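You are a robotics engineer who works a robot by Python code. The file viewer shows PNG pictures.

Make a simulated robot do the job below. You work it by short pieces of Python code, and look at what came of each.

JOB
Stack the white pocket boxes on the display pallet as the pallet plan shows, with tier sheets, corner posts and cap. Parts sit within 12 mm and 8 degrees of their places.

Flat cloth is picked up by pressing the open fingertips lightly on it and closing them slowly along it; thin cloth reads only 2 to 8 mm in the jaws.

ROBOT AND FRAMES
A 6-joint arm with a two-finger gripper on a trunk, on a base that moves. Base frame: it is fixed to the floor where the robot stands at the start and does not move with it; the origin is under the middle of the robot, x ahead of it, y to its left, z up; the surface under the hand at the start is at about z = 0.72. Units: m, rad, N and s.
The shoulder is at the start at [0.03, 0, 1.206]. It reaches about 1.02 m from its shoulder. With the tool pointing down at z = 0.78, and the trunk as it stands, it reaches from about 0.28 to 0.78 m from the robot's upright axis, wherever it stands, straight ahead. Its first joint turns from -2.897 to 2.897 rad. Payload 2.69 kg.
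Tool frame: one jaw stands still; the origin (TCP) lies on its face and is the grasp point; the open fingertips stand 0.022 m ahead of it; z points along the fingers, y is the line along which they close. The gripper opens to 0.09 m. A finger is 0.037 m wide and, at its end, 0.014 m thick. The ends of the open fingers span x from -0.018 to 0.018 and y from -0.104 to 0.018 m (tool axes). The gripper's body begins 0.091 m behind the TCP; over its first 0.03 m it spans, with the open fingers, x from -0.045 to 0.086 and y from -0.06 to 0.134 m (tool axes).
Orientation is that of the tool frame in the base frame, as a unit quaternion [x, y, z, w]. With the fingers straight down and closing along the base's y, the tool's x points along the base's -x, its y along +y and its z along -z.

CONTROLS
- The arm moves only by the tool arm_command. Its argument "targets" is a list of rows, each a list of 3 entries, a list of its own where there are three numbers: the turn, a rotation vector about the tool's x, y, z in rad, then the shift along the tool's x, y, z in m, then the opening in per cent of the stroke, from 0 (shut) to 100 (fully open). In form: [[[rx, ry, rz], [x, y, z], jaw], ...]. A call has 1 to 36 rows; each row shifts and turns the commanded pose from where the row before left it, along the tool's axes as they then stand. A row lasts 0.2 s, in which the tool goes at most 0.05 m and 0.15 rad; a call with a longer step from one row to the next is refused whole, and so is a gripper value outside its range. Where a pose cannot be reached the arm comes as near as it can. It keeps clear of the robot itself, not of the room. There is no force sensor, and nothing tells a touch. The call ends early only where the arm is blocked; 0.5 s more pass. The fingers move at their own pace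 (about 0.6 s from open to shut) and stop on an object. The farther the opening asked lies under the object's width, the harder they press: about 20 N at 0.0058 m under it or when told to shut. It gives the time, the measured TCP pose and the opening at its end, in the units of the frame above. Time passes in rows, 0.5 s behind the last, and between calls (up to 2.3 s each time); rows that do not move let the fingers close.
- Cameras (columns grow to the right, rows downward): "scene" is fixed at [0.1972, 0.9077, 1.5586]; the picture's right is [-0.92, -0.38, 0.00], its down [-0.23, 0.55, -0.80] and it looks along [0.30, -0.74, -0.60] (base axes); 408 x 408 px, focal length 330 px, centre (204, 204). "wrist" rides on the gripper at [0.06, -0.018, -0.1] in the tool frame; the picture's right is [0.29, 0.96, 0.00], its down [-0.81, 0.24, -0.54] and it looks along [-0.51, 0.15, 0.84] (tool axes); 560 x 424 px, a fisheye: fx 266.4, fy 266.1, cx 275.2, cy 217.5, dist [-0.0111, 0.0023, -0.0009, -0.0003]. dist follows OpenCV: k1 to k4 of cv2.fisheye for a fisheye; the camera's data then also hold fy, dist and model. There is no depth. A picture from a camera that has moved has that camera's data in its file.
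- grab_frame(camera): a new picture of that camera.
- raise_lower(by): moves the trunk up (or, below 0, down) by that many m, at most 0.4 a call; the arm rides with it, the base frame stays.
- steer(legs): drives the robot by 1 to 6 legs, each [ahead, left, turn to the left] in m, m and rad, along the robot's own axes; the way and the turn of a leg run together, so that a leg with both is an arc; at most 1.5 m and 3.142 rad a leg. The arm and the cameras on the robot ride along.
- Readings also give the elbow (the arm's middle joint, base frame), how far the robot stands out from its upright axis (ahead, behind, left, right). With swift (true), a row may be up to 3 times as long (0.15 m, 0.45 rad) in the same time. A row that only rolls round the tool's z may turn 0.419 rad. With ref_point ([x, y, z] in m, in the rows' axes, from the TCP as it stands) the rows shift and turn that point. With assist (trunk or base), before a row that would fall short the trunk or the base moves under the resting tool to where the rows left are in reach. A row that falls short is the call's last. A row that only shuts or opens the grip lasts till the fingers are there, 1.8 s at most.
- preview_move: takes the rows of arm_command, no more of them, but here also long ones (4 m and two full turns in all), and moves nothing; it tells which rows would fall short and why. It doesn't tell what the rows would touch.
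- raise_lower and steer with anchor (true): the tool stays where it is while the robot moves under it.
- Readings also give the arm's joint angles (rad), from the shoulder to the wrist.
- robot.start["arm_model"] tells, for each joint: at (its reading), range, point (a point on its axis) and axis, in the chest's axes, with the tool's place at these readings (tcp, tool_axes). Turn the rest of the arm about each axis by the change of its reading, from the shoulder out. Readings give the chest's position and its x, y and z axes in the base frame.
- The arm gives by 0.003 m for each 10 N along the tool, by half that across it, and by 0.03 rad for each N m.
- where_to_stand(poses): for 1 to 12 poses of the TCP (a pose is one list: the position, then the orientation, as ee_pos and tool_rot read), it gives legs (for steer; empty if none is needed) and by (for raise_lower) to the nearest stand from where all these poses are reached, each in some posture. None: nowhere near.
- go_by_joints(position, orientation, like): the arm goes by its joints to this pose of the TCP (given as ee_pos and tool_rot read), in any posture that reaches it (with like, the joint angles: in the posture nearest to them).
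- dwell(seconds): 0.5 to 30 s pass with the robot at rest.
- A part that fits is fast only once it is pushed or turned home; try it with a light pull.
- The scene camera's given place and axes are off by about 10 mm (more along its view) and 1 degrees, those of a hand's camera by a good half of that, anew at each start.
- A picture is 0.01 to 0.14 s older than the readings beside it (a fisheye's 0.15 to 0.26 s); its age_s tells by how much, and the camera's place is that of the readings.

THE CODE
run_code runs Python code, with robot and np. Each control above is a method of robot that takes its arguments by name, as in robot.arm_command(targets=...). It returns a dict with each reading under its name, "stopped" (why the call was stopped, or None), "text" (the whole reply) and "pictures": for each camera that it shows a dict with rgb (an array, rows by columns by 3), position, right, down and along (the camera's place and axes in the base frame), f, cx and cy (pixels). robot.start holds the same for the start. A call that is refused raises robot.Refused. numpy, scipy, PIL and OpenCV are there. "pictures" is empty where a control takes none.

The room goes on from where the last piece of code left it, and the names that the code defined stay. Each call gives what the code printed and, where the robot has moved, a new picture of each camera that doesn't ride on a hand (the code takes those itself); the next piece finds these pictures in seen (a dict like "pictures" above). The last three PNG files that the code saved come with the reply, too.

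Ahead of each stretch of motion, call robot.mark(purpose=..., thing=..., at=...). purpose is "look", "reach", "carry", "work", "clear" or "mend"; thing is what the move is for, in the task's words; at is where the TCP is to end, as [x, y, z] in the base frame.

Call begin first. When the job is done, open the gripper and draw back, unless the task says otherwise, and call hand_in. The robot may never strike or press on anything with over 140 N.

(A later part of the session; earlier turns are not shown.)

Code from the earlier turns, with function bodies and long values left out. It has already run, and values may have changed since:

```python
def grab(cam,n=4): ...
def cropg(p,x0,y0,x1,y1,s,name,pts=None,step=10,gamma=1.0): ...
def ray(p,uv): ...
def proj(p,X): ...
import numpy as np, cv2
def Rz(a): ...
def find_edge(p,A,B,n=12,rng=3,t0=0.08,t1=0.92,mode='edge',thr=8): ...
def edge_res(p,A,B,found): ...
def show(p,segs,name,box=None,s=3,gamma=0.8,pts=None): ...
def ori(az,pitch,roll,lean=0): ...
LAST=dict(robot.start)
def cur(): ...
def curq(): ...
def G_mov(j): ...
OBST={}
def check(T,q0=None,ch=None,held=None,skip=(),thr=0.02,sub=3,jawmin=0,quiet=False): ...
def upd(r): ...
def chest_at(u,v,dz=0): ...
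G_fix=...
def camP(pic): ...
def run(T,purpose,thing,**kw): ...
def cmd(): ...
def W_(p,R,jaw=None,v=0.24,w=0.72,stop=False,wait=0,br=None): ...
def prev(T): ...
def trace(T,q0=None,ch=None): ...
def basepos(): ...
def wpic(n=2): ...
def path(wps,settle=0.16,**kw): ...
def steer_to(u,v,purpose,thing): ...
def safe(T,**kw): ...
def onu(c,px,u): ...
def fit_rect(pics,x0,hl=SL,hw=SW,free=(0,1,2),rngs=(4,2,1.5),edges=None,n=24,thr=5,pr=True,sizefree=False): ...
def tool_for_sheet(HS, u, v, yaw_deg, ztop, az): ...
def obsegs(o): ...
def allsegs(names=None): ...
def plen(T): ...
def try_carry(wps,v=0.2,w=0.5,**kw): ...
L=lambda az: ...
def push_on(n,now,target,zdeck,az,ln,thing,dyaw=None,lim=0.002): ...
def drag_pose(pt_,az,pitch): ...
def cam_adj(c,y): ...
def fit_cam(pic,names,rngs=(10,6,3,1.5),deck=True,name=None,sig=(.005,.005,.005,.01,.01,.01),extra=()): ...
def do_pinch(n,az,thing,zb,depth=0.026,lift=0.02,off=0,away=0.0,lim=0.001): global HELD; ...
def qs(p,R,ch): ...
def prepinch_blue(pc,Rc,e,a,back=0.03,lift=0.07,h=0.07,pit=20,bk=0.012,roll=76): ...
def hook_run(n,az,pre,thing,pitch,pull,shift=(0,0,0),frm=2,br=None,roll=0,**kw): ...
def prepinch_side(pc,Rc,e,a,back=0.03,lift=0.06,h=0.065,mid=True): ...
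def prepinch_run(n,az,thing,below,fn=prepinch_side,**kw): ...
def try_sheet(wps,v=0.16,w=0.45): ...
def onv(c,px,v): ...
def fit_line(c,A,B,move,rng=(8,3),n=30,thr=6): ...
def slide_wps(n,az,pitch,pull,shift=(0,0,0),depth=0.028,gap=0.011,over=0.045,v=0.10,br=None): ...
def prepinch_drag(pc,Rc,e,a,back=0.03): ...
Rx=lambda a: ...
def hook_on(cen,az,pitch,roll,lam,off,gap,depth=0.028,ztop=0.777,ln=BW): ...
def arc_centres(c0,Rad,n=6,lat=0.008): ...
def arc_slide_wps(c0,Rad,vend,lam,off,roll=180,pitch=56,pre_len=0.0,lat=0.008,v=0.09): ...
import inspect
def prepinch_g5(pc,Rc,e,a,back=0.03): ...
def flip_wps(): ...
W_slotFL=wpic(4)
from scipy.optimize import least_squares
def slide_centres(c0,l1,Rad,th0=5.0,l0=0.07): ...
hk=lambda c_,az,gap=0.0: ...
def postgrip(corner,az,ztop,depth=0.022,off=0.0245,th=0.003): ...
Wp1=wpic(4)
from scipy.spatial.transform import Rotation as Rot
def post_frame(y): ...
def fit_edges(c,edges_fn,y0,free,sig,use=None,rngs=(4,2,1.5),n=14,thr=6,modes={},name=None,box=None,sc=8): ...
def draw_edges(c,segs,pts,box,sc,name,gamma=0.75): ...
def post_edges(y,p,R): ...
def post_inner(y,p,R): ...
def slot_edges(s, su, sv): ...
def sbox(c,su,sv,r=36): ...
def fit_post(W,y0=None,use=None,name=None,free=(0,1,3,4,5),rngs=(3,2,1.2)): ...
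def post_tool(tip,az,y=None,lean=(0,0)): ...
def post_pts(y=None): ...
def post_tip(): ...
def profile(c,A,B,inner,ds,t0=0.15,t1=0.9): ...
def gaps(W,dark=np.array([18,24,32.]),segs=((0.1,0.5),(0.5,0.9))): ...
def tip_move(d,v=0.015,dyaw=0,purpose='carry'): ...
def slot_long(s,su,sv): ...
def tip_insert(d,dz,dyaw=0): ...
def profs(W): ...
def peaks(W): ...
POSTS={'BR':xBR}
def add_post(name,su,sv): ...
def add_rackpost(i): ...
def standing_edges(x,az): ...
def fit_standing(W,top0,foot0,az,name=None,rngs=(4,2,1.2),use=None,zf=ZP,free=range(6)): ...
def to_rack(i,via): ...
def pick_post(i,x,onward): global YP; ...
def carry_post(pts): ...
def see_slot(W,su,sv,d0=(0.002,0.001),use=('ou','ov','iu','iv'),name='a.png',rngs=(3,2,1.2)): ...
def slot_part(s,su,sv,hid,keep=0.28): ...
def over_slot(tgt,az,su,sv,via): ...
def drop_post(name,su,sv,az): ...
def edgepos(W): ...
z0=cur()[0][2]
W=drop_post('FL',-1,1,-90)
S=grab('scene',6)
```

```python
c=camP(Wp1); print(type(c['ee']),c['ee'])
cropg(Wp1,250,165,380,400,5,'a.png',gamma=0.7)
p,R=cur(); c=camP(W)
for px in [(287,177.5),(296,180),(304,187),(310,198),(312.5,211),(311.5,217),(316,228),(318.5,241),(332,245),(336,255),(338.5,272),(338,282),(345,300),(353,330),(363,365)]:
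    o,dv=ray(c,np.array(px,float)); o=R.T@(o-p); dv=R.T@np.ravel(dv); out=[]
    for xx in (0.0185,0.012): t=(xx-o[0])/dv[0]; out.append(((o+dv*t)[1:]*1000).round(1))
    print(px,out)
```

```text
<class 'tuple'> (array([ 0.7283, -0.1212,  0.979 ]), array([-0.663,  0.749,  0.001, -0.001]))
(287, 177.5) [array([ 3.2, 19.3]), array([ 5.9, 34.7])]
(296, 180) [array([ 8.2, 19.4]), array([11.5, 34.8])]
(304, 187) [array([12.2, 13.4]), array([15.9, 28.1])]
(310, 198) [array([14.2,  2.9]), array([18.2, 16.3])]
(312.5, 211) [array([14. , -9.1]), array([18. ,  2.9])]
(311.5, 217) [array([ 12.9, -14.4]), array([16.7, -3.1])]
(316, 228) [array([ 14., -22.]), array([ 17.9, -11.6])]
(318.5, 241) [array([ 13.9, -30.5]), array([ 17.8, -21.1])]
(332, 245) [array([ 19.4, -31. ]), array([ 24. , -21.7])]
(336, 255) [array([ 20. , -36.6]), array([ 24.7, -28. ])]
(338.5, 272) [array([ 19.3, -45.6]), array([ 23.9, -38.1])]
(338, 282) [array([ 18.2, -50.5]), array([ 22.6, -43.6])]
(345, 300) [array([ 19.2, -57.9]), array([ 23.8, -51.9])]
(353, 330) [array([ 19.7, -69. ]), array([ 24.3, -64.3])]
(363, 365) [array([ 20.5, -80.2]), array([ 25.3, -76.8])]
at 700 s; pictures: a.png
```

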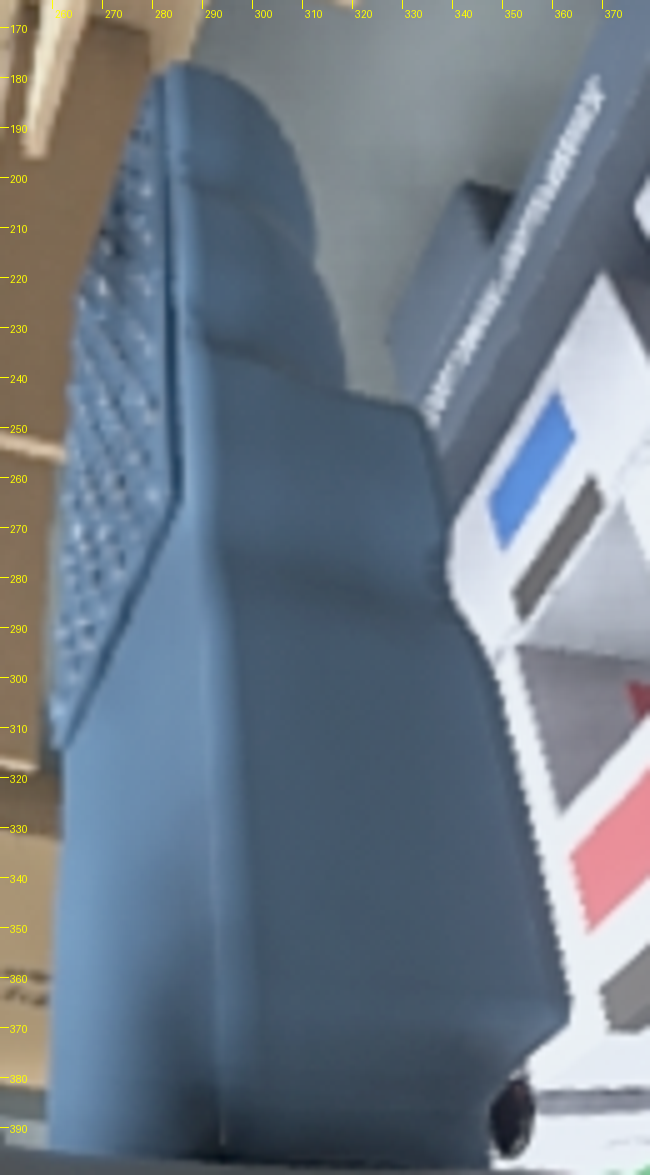

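```python
pc,Rc=cmd(); T=path([W_(pc+[-0.001,0.001,0.02],Rc,v=0.1),W_(pc+[-0.012,0.02,0.035],Rc,25)]); safe(T,frm=2); run(T,'clear','corner post')
r=steer_to(-0.425,0.10,'reach','cap'); print(basepos(),cur()[0],curq())
S=grab('scene',6); W_cap2=wpic(4)
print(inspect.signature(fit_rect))
pc,Rc=cmd(); Rcap=ori(0,0,-90); pre=np.array([-0.201,0.444,0.7400])
wps=[W_(np.array([-0.14,0.385,0.96]),ori(-35,62,-38),40),W_(np.array([-0.195,0.435,0.83]),ori(-4,22,-82),56),W_(pre+[-0.008,0,0.02],ori(0,2,-90),56),W_(pre,Rcap,56,v=0.06)]
T=path(wps); check(T); print(prev(T)); trace(T)
```

```text
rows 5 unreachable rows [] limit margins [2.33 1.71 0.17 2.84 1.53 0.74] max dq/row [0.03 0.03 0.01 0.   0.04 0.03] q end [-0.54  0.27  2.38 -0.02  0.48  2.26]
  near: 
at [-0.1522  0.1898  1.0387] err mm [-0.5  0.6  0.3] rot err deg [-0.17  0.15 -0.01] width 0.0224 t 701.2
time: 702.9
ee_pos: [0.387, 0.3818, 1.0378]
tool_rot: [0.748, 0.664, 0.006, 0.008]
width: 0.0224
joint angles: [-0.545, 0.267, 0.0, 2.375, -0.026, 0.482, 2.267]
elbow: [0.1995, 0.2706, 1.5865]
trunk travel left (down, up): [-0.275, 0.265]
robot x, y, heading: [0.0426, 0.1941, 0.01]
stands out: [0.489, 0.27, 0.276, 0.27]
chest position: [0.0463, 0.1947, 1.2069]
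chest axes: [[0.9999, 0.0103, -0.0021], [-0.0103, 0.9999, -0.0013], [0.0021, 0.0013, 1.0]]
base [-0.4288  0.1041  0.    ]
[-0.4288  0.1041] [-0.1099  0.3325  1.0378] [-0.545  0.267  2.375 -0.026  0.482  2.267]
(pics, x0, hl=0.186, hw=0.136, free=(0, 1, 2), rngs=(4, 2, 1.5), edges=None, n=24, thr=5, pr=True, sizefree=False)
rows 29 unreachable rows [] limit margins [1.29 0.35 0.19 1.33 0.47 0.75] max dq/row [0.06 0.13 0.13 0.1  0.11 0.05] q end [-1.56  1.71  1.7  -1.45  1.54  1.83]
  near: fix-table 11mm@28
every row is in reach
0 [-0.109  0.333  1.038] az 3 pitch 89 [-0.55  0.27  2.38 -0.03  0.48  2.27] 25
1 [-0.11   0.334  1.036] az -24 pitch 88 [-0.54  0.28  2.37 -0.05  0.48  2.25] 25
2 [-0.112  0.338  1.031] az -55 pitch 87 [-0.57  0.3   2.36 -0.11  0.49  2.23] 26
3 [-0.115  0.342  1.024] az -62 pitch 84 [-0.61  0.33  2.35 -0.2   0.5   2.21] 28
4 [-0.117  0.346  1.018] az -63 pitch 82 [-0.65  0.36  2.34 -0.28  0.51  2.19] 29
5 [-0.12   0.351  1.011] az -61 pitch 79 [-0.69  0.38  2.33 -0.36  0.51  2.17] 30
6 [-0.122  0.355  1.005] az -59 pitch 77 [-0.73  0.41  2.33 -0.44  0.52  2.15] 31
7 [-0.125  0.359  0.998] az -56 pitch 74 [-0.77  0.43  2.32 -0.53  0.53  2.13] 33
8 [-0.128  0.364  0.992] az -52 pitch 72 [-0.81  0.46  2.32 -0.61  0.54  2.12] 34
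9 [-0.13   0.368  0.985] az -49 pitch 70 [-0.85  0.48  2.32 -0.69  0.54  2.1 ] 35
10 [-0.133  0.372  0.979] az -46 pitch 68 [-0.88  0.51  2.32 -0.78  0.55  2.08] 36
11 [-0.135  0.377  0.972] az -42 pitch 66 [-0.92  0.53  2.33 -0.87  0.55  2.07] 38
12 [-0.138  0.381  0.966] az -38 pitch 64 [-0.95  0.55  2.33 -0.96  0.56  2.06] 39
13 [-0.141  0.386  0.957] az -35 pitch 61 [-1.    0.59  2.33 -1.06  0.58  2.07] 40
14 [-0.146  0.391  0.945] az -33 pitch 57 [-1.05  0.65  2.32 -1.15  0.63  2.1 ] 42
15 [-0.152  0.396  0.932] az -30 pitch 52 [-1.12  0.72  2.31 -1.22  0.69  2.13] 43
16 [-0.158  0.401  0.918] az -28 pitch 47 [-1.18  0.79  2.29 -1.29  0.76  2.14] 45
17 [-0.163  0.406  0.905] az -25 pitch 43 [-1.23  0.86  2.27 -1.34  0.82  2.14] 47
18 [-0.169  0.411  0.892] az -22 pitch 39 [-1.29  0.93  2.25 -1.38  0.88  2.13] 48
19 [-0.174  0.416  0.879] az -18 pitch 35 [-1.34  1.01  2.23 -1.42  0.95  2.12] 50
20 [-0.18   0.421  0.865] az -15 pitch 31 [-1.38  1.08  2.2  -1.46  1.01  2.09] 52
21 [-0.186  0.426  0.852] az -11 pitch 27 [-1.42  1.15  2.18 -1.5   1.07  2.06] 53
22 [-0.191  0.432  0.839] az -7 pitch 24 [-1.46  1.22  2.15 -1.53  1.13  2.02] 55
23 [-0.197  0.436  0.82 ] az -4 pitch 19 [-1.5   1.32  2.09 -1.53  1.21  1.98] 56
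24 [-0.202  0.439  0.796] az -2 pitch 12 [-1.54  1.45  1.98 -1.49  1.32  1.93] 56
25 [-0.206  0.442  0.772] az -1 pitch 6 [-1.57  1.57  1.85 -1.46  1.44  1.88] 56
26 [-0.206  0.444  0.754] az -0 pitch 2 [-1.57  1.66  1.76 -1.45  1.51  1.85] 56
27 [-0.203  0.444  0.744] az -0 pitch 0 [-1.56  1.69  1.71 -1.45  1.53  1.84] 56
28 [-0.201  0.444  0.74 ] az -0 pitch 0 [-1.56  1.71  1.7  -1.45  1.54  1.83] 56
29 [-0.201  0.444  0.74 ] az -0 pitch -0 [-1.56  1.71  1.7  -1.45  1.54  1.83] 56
at 703 s; pictures: scene
```

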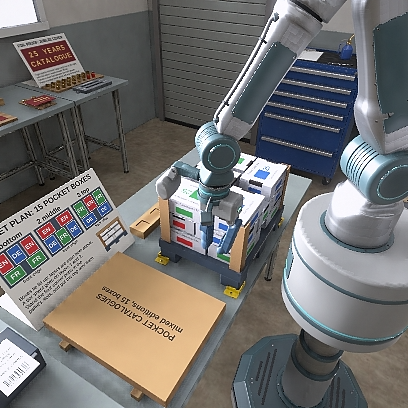

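```python
xc=fit_rect([S],[0.0548,0.4441,0.0,0.774,0,0],hl=0.2012,hw=0.1518,free=(0,1,2),rngs=(3,2,1.5),sizefree=True); print(xc)
safe(T); run(T,'reach','cap'); upd(robot.dwell(seconds=0.5)); W=wpic(5); show(W,[],'a.png'); print(cur())
```

```text
Traceback (most recent call last):
  File "code297", line 1, in <module>
    xc=fit_rect([S],[0.0548,0.4441,0.0,0.774,0,0],hl=0.2012,hw=0.1518,free=(0,1,2),rngs=(3,2,1.5),sizefree=True); print(xc)
  File "code108", line 8, in fit_rect
    for i,(A,B) in enumerate(rectsegs(*x)):
                             ~~~~~~~~^^^^
TypeError: rectsegs() takes 6 positional arguments but 8 were given
at 703 s; pictures: none, as the robot has not moved
```

```python
def cap_frame(x): return np.array(x[:3]),Rz(x[3])@Rot.from_rotvec([x[4],x[5],0]).as_matrix()
def cap_edges(x):
    # x: centre of the top (3), yaw, tilt about the long axis, tilt about the short axis, half length, half width, height
    o,Q=cap_frame(x); a,b,h=x[6:9]; F=lambda i,j,k:o+Q@np.array([i*a,j*b,-k*h])
    E=dict(tn=(F(-1,-1,0),F(-1,1,0)),tf=(F(1,-1,0),F(1,1,0)),tl=(F(-1,1,0),F(1,1,0)),tr=(F(-1,-1,0),F(1,-1,0)),bn=(F(-1,-1,1),F(-1,1,1)),bf=(F(1,-1,1),F(1,1,1)),bl=(F(-1,1,1),F(1,1,1)),br=(F(-1,-1,1),F(1,-1,1)),
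           vnl=(F(-1,1,0),F(-1,1,1)),vnr=(F(-1,-1,0),F(-1,-1,1)),vfl=(F(1,1,0),F(1,1,1)),vfr=(F(1,-1,0),F(1,-1,1)))
    return E
SIGC=np.array([0.01,0.01,0.01,0.03,0.03,0.05,0.004,0.004,0.003])
def fit_cap(Sx,x0,free,use,rngs=(3,2,1.2),name=None,sc=4,box=None,n=24,thr=5):
    c=camP(Sx); E=cap_edges(x0); q=proj(c,np.array([e for k in E for e in E[k]])); H_,W_px=c['rgb'].shape[:2]
    bx=box or (max(0,q[:,0].min()-12),max(0,q[:,1].min()-12),min(W_px,q[:,0].max()+12),min(H_,q[:,1].max()+12))
    x,rep=fit_edges(c,cap_edges,x0,free,SIGC[list(free)],use=use,rngs=rngs,n=n,thr=thr,name=name,box=bx,sc=sc)
    print('cap',x[:3],'yaw %.2f roll %.2f droop %.2f'%tuple(np.degrees(x[3:6])),x[6:],rep); return x
XC=fit_cap(S,[0.0548,0.4441,0.774,0,0,0,0.2012,0.1518,0.034],(0,1,3,6,7,8),('tn','tf','tl','tr','bn','bl','vfl'),name='s.png',sc=5)
safe(T); run(T,'reach','cap'); upd(robot.dwell(seconds=0.5)); W=wpic(5); show(W,[],'a.png'); print(cur())
```

```text
cap [0.0499 0.4405 0.774 ] yaw 0.05 roll 0.00 droop 0.00 [0.199  0.1492 0.0346] {'tn': (24, 0.04), 'tf': (24, 0.03), 'tl': (24, -0.04), 'tr': (24, -0.01), 'bn': (16, -0.06), 'bl': (24, 0.04), 'vfl': (24, -0.03)}
rows 29 unreachable rows [] limit margins [1.29 0.35 0.19 1.33 0.47 0.75] max dq/row [0.06 0.13 0.13 0.1  0.11 0.05] q end [-1.56  1.71  1.7  -1.45  1.54  1.83]
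  near: fix-table 11mm@28
at [-0.2021  0.444   0.7397] err mm [-1.1 -0.  -0.3] rot err deg [-0.11 -0.12 -0.09] width 0.0494 t 709.6
(array([-0.2022,  0.4439,  0.7396]), array([[-0.0021,  0.0018,  1.    ],
       [-1.    , -0.0014, -0.0021],
       [ 0.0014, -1.    ,  0.0018]]))
at 710 s; pictures: scene, s.png, a.png
```

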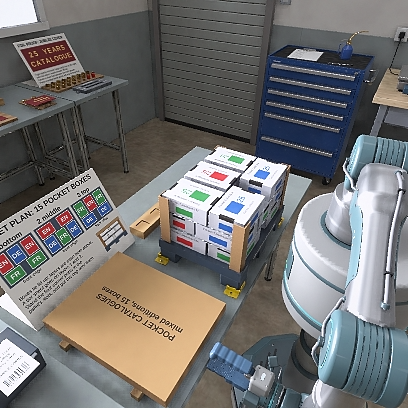

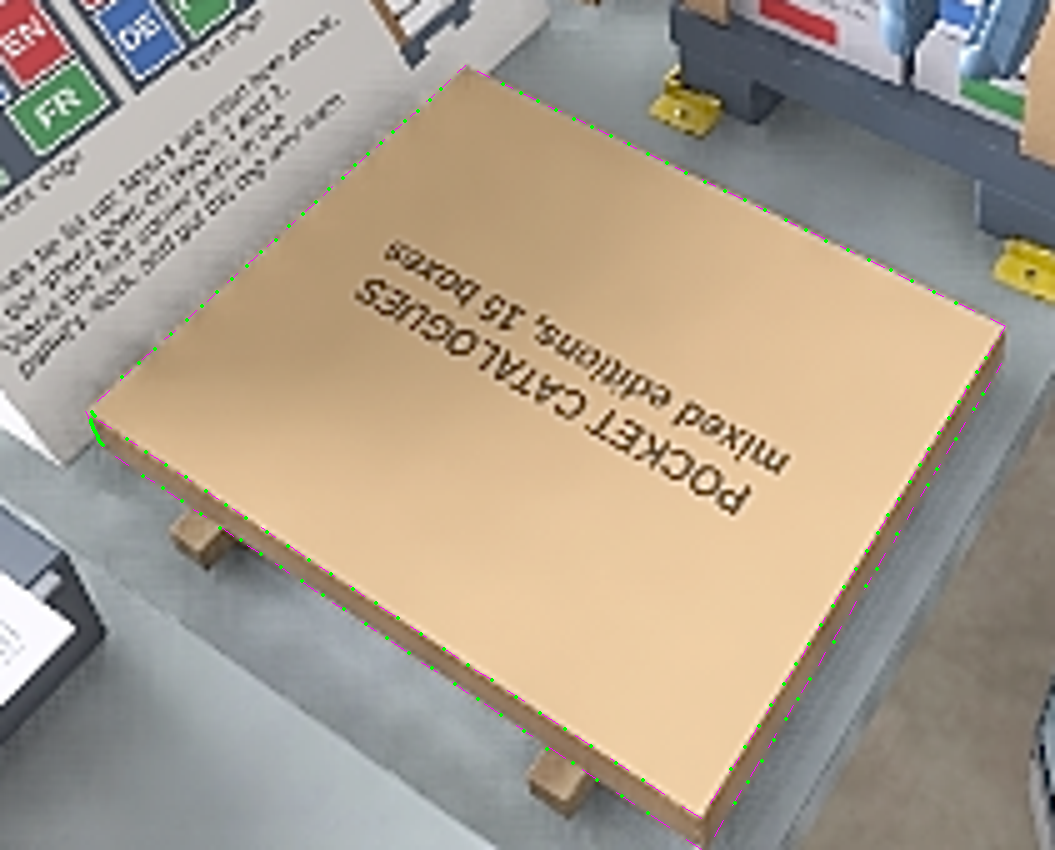

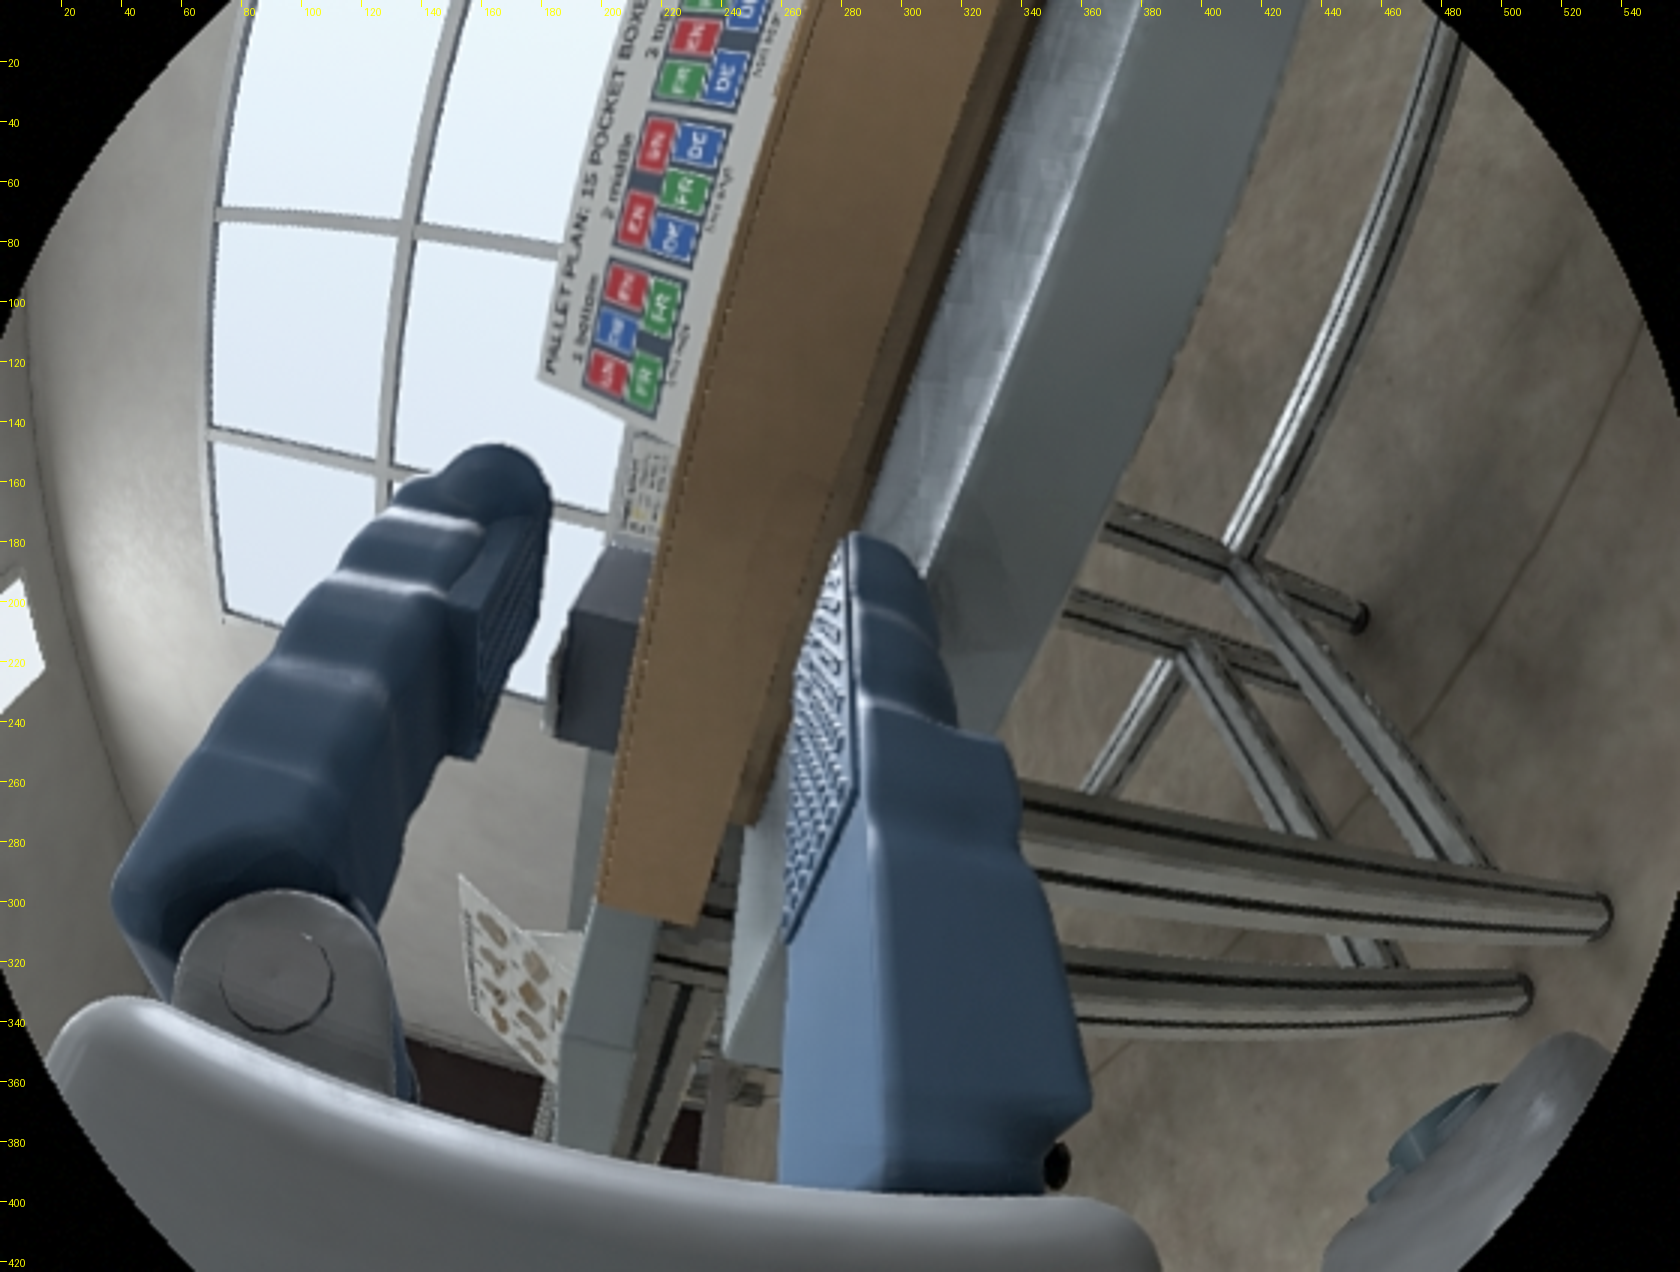

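```python
W_cap3=W
for nm,Wx in (('a.png',W_cap2),('b.png',W_slotFL),('c.png',W_cap3)):
    c=camP(Wx); draw_edges(c,list(cap_edges(XC).values()),[],(0,0,560,424),2,nm)
```

```text
at 710 s; pictures: a.png, b.png, c.png
```

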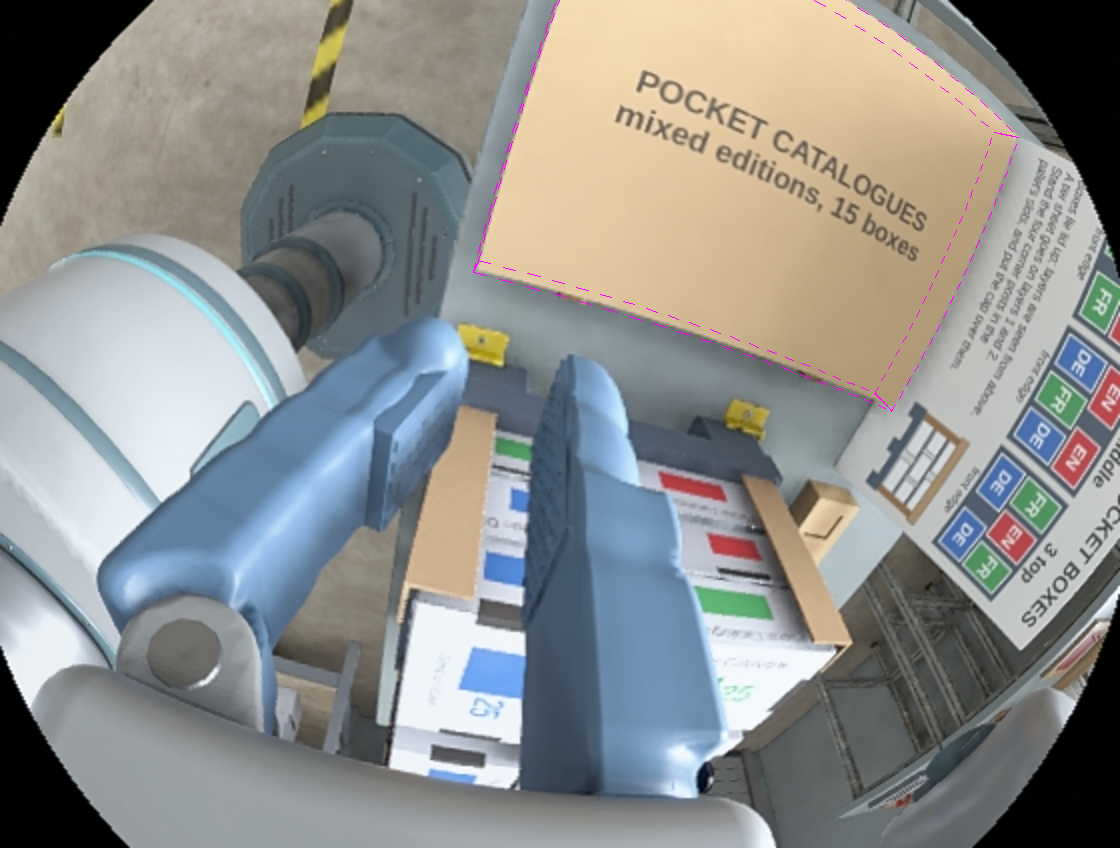

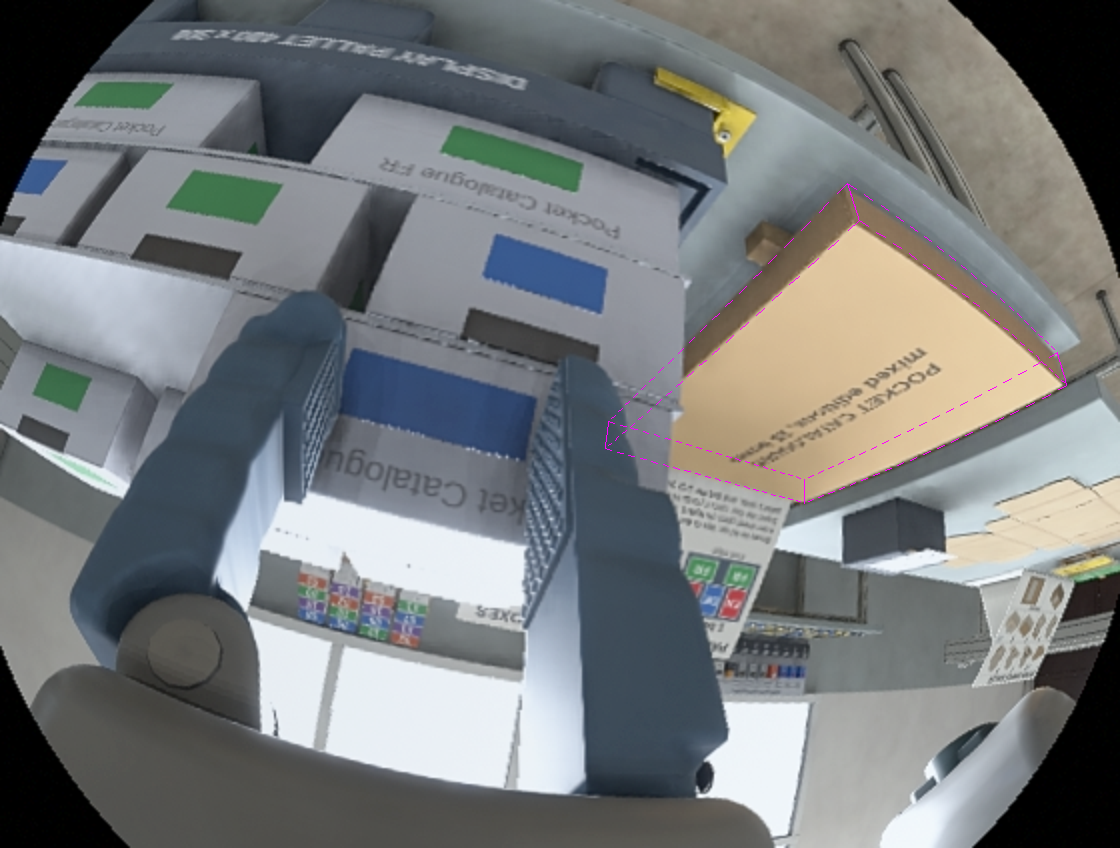

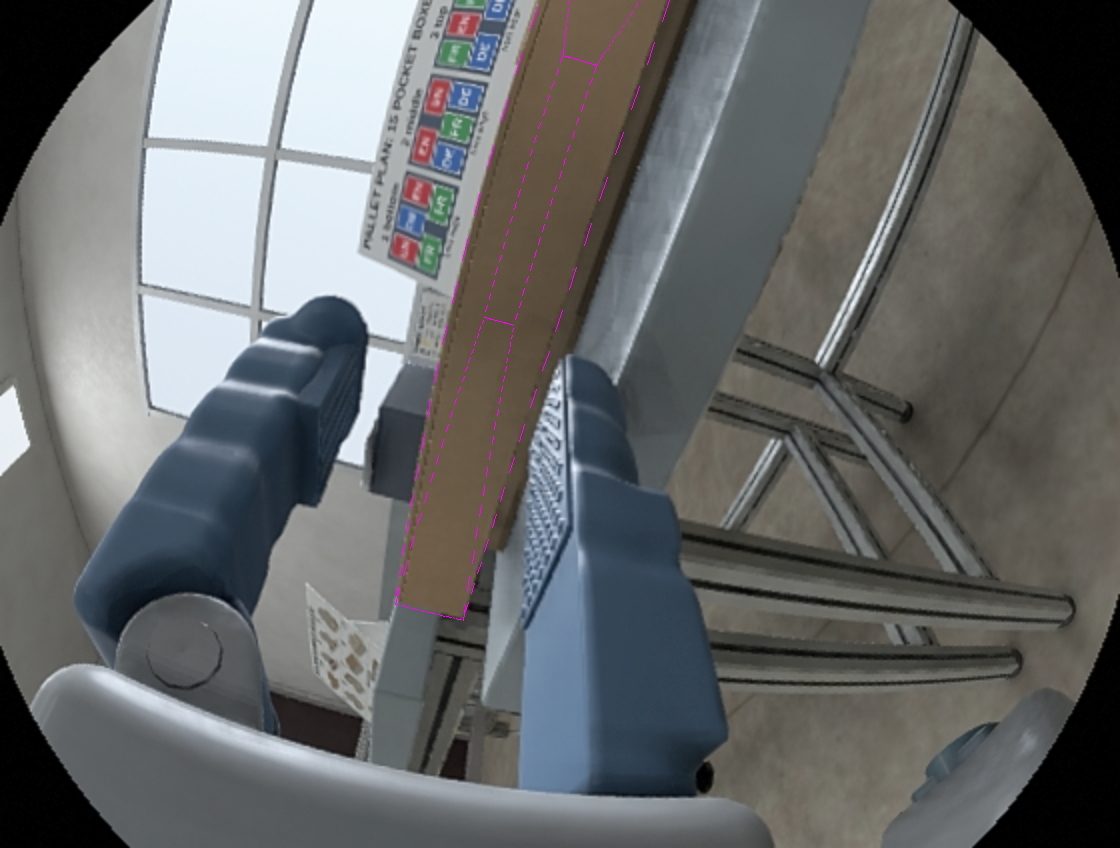

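```python
def fit_multi(views,edges_fn,x0,free,sig,rngs=(3,2,1.2),n=24,thr=5):
    x=np.array(x0,float); free=list(free); sig=np.array(sig,float)
    for rg in rngs:
        E=edges_fn(x); Fd=[]
        for vi,(c,keys) in enumerate(views):
            for k in keys:
                f=find_edge(c,*E[k],n=n,rng=rg,thr=thr)
                if 'mask' in c: f=[g for g in f if c['mask'][int(np.clip(round(g[1][1]),0,423)),int(np.clip(round(g[1][0]),0,559))]]
                if f: Fd.append((vi,k,f))
        def res(z):
            xx=x.copy(); xx[free]=z; E2=edges_fn(xx)
            return np.concatenate([edge_res(views[vi][0],*E2[k],f) for vi,k,f in Fd]+[0.3*(z-np.array(x0)[free])/sig])
        so=least_squares(res,x[free],loss='cauchy',f_scale=0.4,x_scale=sig); x[free]=so.x
    E=edges_fn(x); return x,{(vi,k):(len(f),round(float(np.median(edge_res(views[vi][0],*E[k],f))),2)) for vi,k,f in Fd}
c2,c3,cF,cS=camP(W_cap2),camP(W_cap3),camP(W_slotFL),camP(S)
fr=(0,1,2,3,6,7,8)
x,rep=fit_multi([(c2,('tn','tf','tr','tl')),(c3,('tn','bn','vnl')),(cF,('tn','tr','tl','bn','br')),(cS,('tn','tf','tl','tr','bl'))],cap_edges,XC,fr,SIGC[list(fr)]); print(x,rep)
x2,rep=fit_multi([(c2,('tn','tf','tr','tl')),(c3,('tn','bn','vnl'))],cap_edges,x,fr,SIGC[list(fr)]); print(x2,rep)
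te=lambda y:dict(top=(np.array([y[0],0.38,y[1]]),np.array([y[0],0.45,y[1]])),bot=(np.array([y[0],0.38,y[1]-y[2]]),np.array([y[0],0.50,y[1]-y[2]])))
y,rep=fit_multi([(c3,('top','bot')),(c2,('top',))],te,[-0.171,0.7205,0.03],(0,1,2),(0.004,0.003,0.003),rngs=(5,3,1.5)); print(y,rep)
for px in [(288.5,171),(344,0),(317,88)]: print('batten foot',onu(c3,np.array(px,float),-0.083))
cropg(W_cap3,230,120,340,250,9,'a.png',gamma=0.6)
```

```text
[0.05   0.44   0.7742 0.0029 0.     0.     0.1972 0.15   0.0342] {(0, 'tn'): (17, -0.04), (0, 'tf'): (24, -0.2), (0, 'tr'): (2, -0.63), (0, 'tl'): (12, 0.03), (1, 'tn'): (22, 0.2), (1, 'bn'): (23, -0.06), (1, 'vnl'): (24, 0.17), (2, 'tn'): (24, 0.72), (2, 'tr'): (16, 0.12), (2, 'tl'): (24, 0.82), (2, 'bn'): (24, 0.4), (2, 'br'): (14, 0.18), (3, 'tn'): (24, -0.73), (3, 'tf'): (24, 0.43), (3, 'tl'): (24, 0.05), (3, 'tr'): (24, -0.38), (3, 'bl'): (24, 0.09)}
[0.0495 0.4424 0.7743 0.0046 0.     0.     0.1969 0.1477 0.0344] {(0, 'tn'): (17, 0.08), (0, 'tf'): (24, 0.03), (0, 'tr'): (24, 0.0), (0, 'tl'): (12, 0.14), (1, 'tn'): (20, -0.0), (1, 'bn'): (22, -0.05), (1, 'vnl'): (24, 0.05)}
[-0.1708  0.7198  0.0303] {(0, 'top'): (18, -0.0), (0, 'bot'): (14, 0.15), (1, 'top'): (24, -0.02)}
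batten foot [-0.083   0.4605  0.72  ]
batten foot [-0.083   0.2969  0.7244]
batten foot [-0.083   0.3801  0.7209]
at 710 s; pictures: a.png
```

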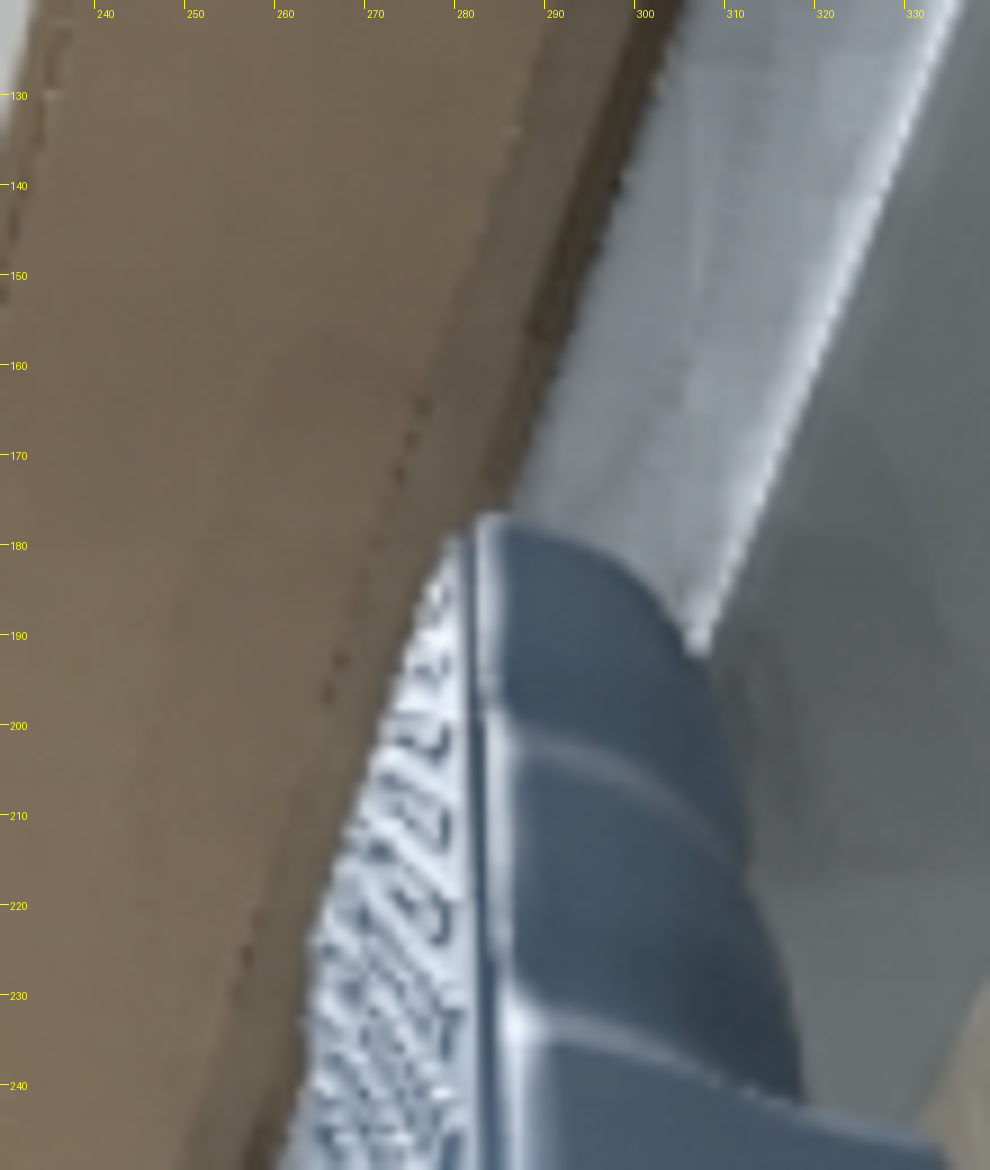

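```python
S=grab('scene',4); cS=camP(S)
for px in [(281.5,272),(284,255),(292,222)]:
    o,dv=ray(cS,np.array(px,float)); dv=np.ravel(dv); b=np.array(basepos()[:2]); t=((b-o[:2])@dv[:2])/(dv[:2]@dv[:2]); X=o+dv*t; print('drum',np.linalg.norm(X[:2]-b).round(3),X[2].round(3))
XC=np.array([0.0502,0.4415,0.7743,0.002,0,0,0.1976,0.1485,0.0344])
pc,Rc=cmd(); g1=np.array([-0.1524,0.4415,0.7390])
T=path([W_(np.array([-0.190,0.4425,0.7391]),Rcap,52,v=0.05),W_(g1+[-0.02,0,0],Rcap,50,v=0.04),W_(g1,Rcap,48,v=0.03)])
run(T,'reach','cap'); upd(robot.dwell(seconds=0.5)); W=wpic(4); c=camP(W)
x,rep=fit_multi([(c,('tn','bn','vnl'))],cap_edges,XC,(0,1,2,3),SIGC[[0,1,2,3]],thr=3); print(x,rep,cur()[0])
draw_edges(c,[cap_edges(x)[k] for k in ('tn','bn','vnl')],[],(100,0,400,400),3,'a.png')
```

```text
drum 0.178 0.809
drum 0.183 0.88
drum 0.183 1.004
at [-0.1523  0.4404  0.7394] err mm [ 0.1 -1.1  0.4] rot err deg [-0.19  0.28  0.31] width 0.0435 t 712.8
[0.0498 0.4395 0.7746 0.0097 0.     0.     0.1976 0.1485 0.0344] {(0, 'tn'): (16, -0.03), (0, 'bn'): (17, 0.0), (0, 'vnl'): (24, 0.01)} [-0.152   0.4403  0.7393]
at 713 s; pictures: scene, a.png
```

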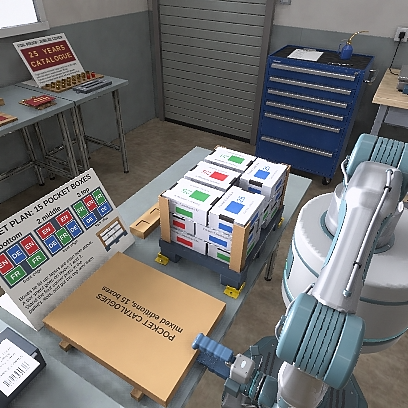

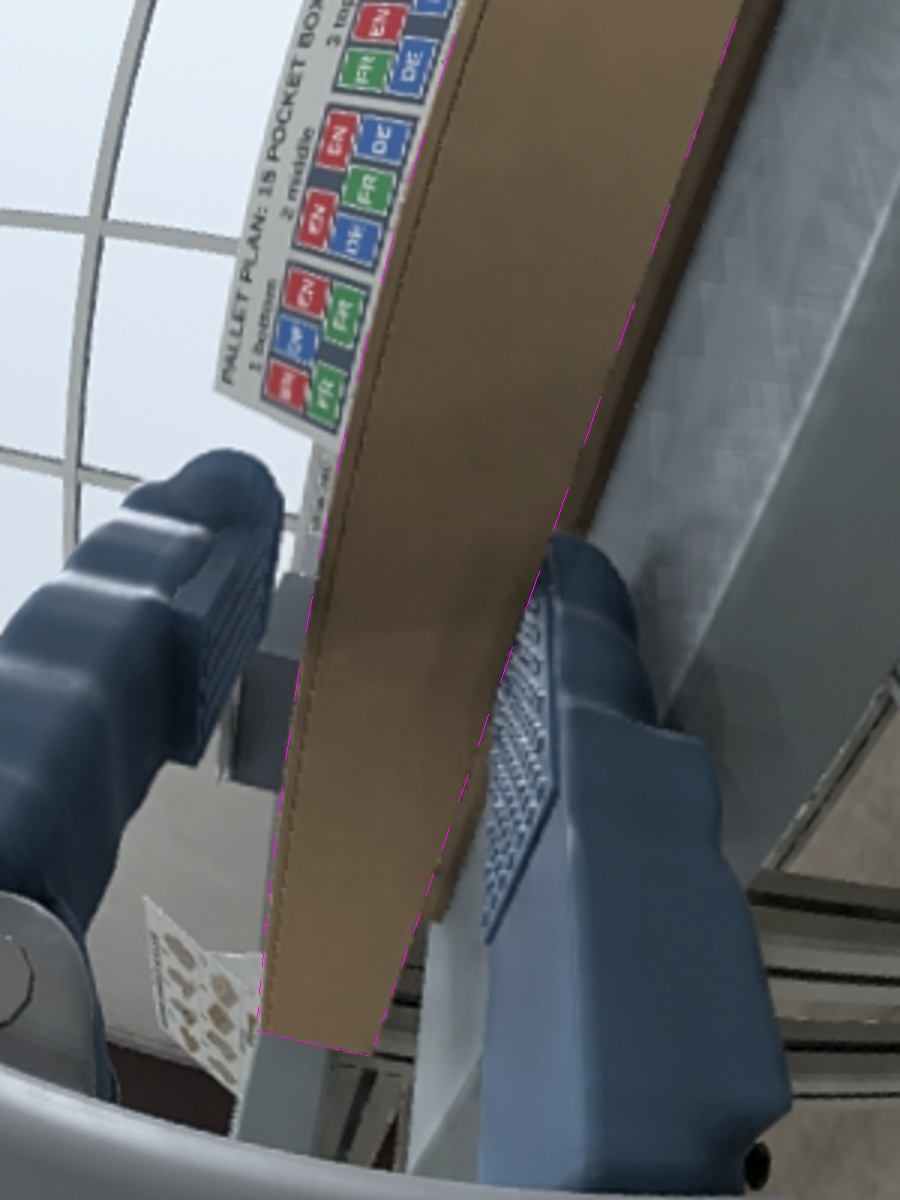

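```python
pc,Rc=cmd(); g=pc+[0,0,0.0010]; g2=g+[-0.026,0,0.0006]
T=path([W_(g,Rcap,42,v=0.01,stop=True),W_(g,Rcap,20,wait=0.4),W_(g2,Rcap,v=0.035,stop=True)]); print(np.array(T[2]).round(0))
run(T,'work','cap'); upd(robot.dwell(seconds=0.5)); W=wpic(4); S=grab('scene',4); print(LAST['width'],cur()[0])
x0=XC.copy(); x0[0]-=0.026
x,rep=fit_multi([(camP(W),('tn','bn','vnl'))],cap_edges,x0,(0,1,2,3),SIGC[[0,1,2,3]],thr=3); print(x,rep)
xs=fit_cap(S,[0.0499-0.026,0.4405,0.774,0,0,0,0.199,0.1492,0.0346],(0,1,3),('tf','tl','tr','bl','vfl'),name='s.png',sc=4)
draw_edges(camP(W),[cap_edges(x)[k] for k in ('tn','bn','vnl')],[],(130,100,330,330),5,'a.png')
```

```text
[48. 46. 43. 40. 29. 20. 20. 20. 20. 20. 20. 20. 20.]
at [-0.1773  0.4406  0.741 ] err mm [0.7 0.3 0.1] rot err deg [-0.19  0.28  0.31] width 0.034 t 716.3
0.034 [-0.1771  0.4397  0.7411]
[ 0.0198  0.4302  0.7746 -0.0193  0.      0.      0.1976  0.1485  0.0344] {(0, 'tn'): (16, -0.03), (0, 'bn'): (11, -0.04), (0, 'vnl'): (24, -0.01)}
cap [0.0251 0.4398 0.774 ] yaw 0.14 roll 0.00 droop 0.00 [0.199  0.1492 0.0346] {'tf': (24, 0.05), 'tl': (24, -0.08), 'tr': (24, 0.01), 'bl': (23, 0.0), 'vfl': (17, -0.31)}
at 717 s; pictures: scene, s.png, a.png
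```

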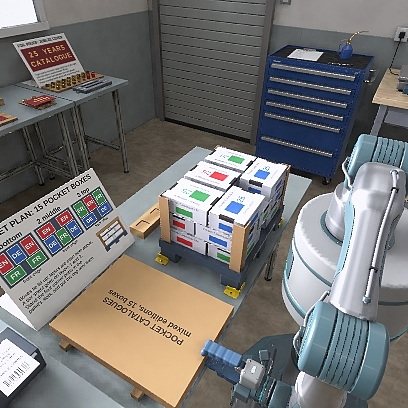

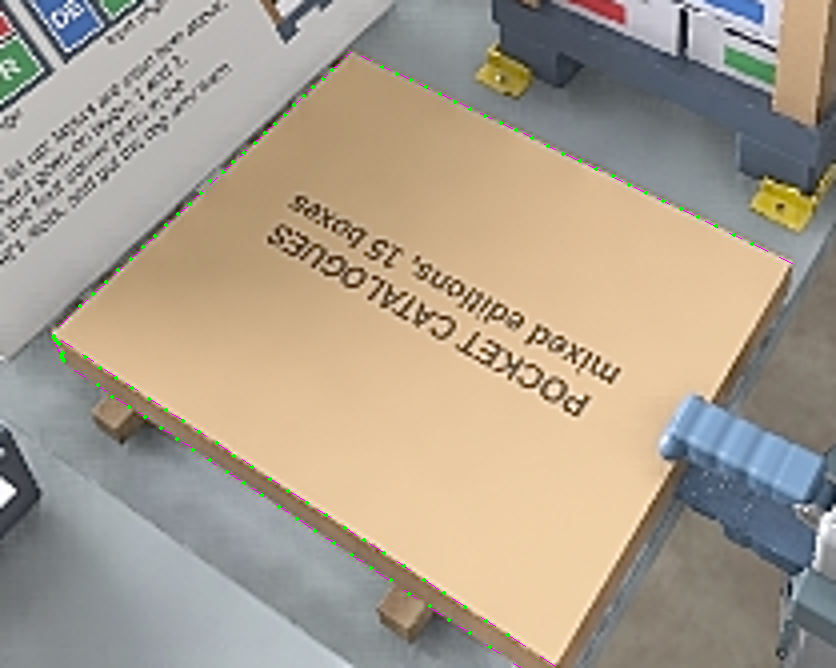

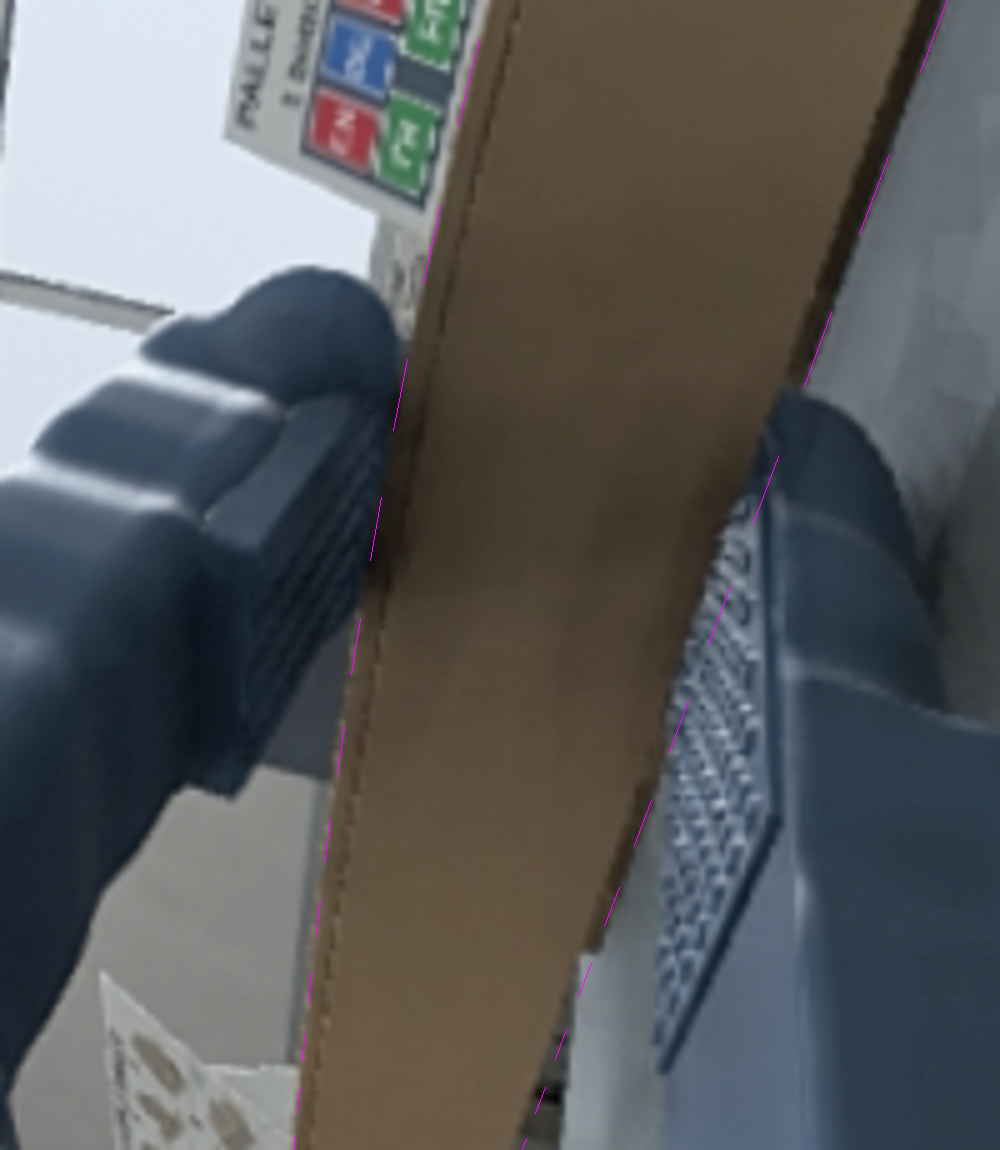

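```python
p,R=cur(); c=camP(W)
def in_tool(px,xx):
    o,dv=ray(c,np.array(px,float)); o=R.T@(o-p); dv=R.T@np.ravel(dv); t=(xx-o[0])/dv[0]; return ((o+dv*t)[1:]*1000).round(1)
cropg(W,160,150,230,270,10,'a.png',gamma=0.5)
for xx in (0.0185,0.016):
    print(xx,[in_tool(px,xx) for px in [(206.5,181),(179.5,209)]],[in_tool(px,-xx) for px in [(203,215),(176.5,259.5)]])
```

```text
0.0185 [array([-33.8,  -7. ]), array([-38. , -32.1])] [array([-36.4,  20.3]), array([-40.3, -20.3])]
0.016 [array([-34.5,  -2.3]), array([-38.9, -28.5])] [array([-35.9,  16.7]), array([-39.7, -22.7])]
at 717 s; pictures: a.png
```

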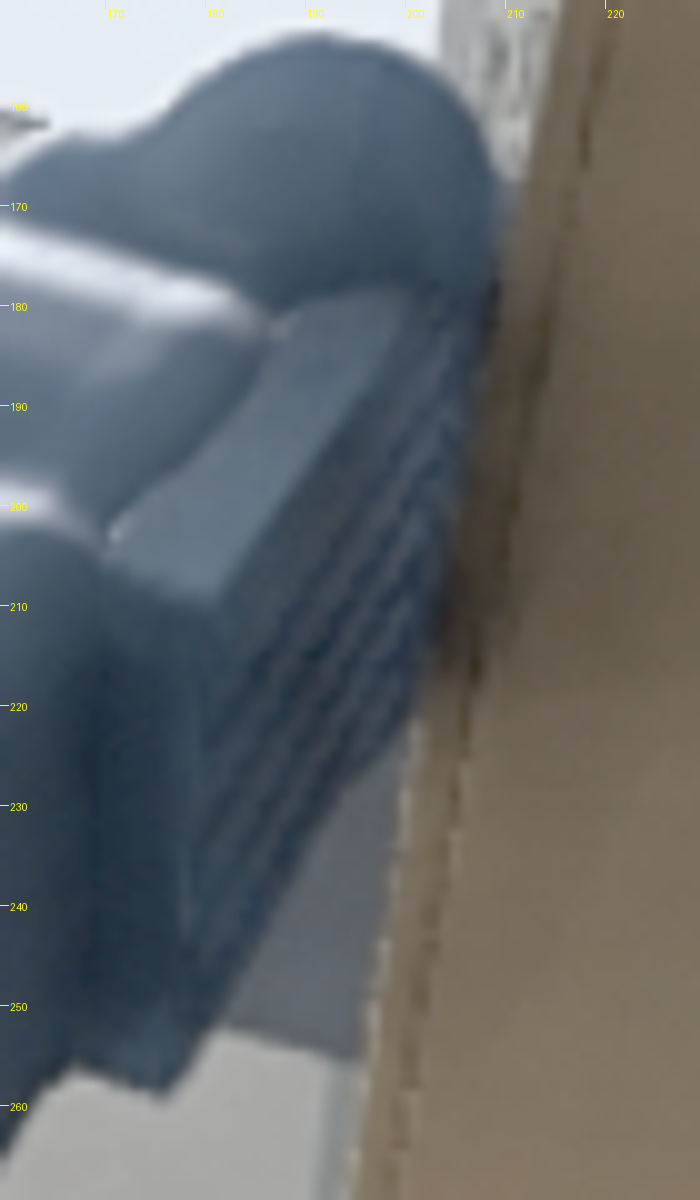

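```python
for xx in (0.0185,0.016,0.0145,0.013):
    print(xx,'near edge',[in_tool(px,xx) for px in [(181,208.5),(191,192.5),(200.3,178.3)]],'far edge',[in_tool(px,-xx) for px in [(176.3,259.5),(181.5,251.5),(192,231)]])
for xx in (0.0185,0.012,0.006):
    print(xx,'ball',[in_tool(px,xx) for px in [(209.5,170),(207,161),(200,155),(190,152.5)]],'far ball',[in_tool(px,-xx) for px in [(194,227.5),(198,224),(201,219)]])
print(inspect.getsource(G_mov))
```

```text
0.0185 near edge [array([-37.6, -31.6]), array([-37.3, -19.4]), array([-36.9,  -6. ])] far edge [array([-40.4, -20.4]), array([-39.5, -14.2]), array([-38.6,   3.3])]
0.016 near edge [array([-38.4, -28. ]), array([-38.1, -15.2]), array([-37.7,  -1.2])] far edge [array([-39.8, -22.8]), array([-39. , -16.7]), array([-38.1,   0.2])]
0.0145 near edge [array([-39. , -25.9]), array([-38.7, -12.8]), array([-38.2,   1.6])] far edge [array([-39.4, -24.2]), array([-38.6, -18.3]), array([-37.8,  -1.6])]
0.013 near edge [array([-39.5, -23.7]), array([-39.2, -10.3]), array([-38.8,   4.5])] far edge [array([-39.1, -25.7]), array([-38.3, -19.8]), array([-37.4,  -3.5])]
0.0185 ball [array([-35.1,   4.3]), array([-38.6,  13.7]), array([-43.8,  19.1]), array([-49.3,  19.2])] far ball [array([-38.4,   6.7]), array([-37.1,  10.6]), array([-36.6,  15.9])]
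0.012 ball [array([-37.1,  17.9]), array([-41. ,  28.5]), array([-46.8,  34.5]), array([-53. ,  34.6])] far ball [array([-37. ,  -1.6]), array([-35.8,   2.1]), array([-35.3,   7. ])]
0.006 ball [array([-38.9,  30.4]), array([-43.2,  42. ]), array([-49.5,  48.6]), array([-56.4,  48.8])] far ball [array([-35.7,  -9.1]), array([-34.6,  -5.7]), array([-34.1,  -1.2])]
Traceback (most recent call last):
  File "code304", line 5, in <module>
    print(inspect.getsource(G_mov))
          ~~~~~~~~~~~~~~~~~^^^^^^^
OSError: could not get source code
at 717 s; pictures: none, as the robot has not moved
```

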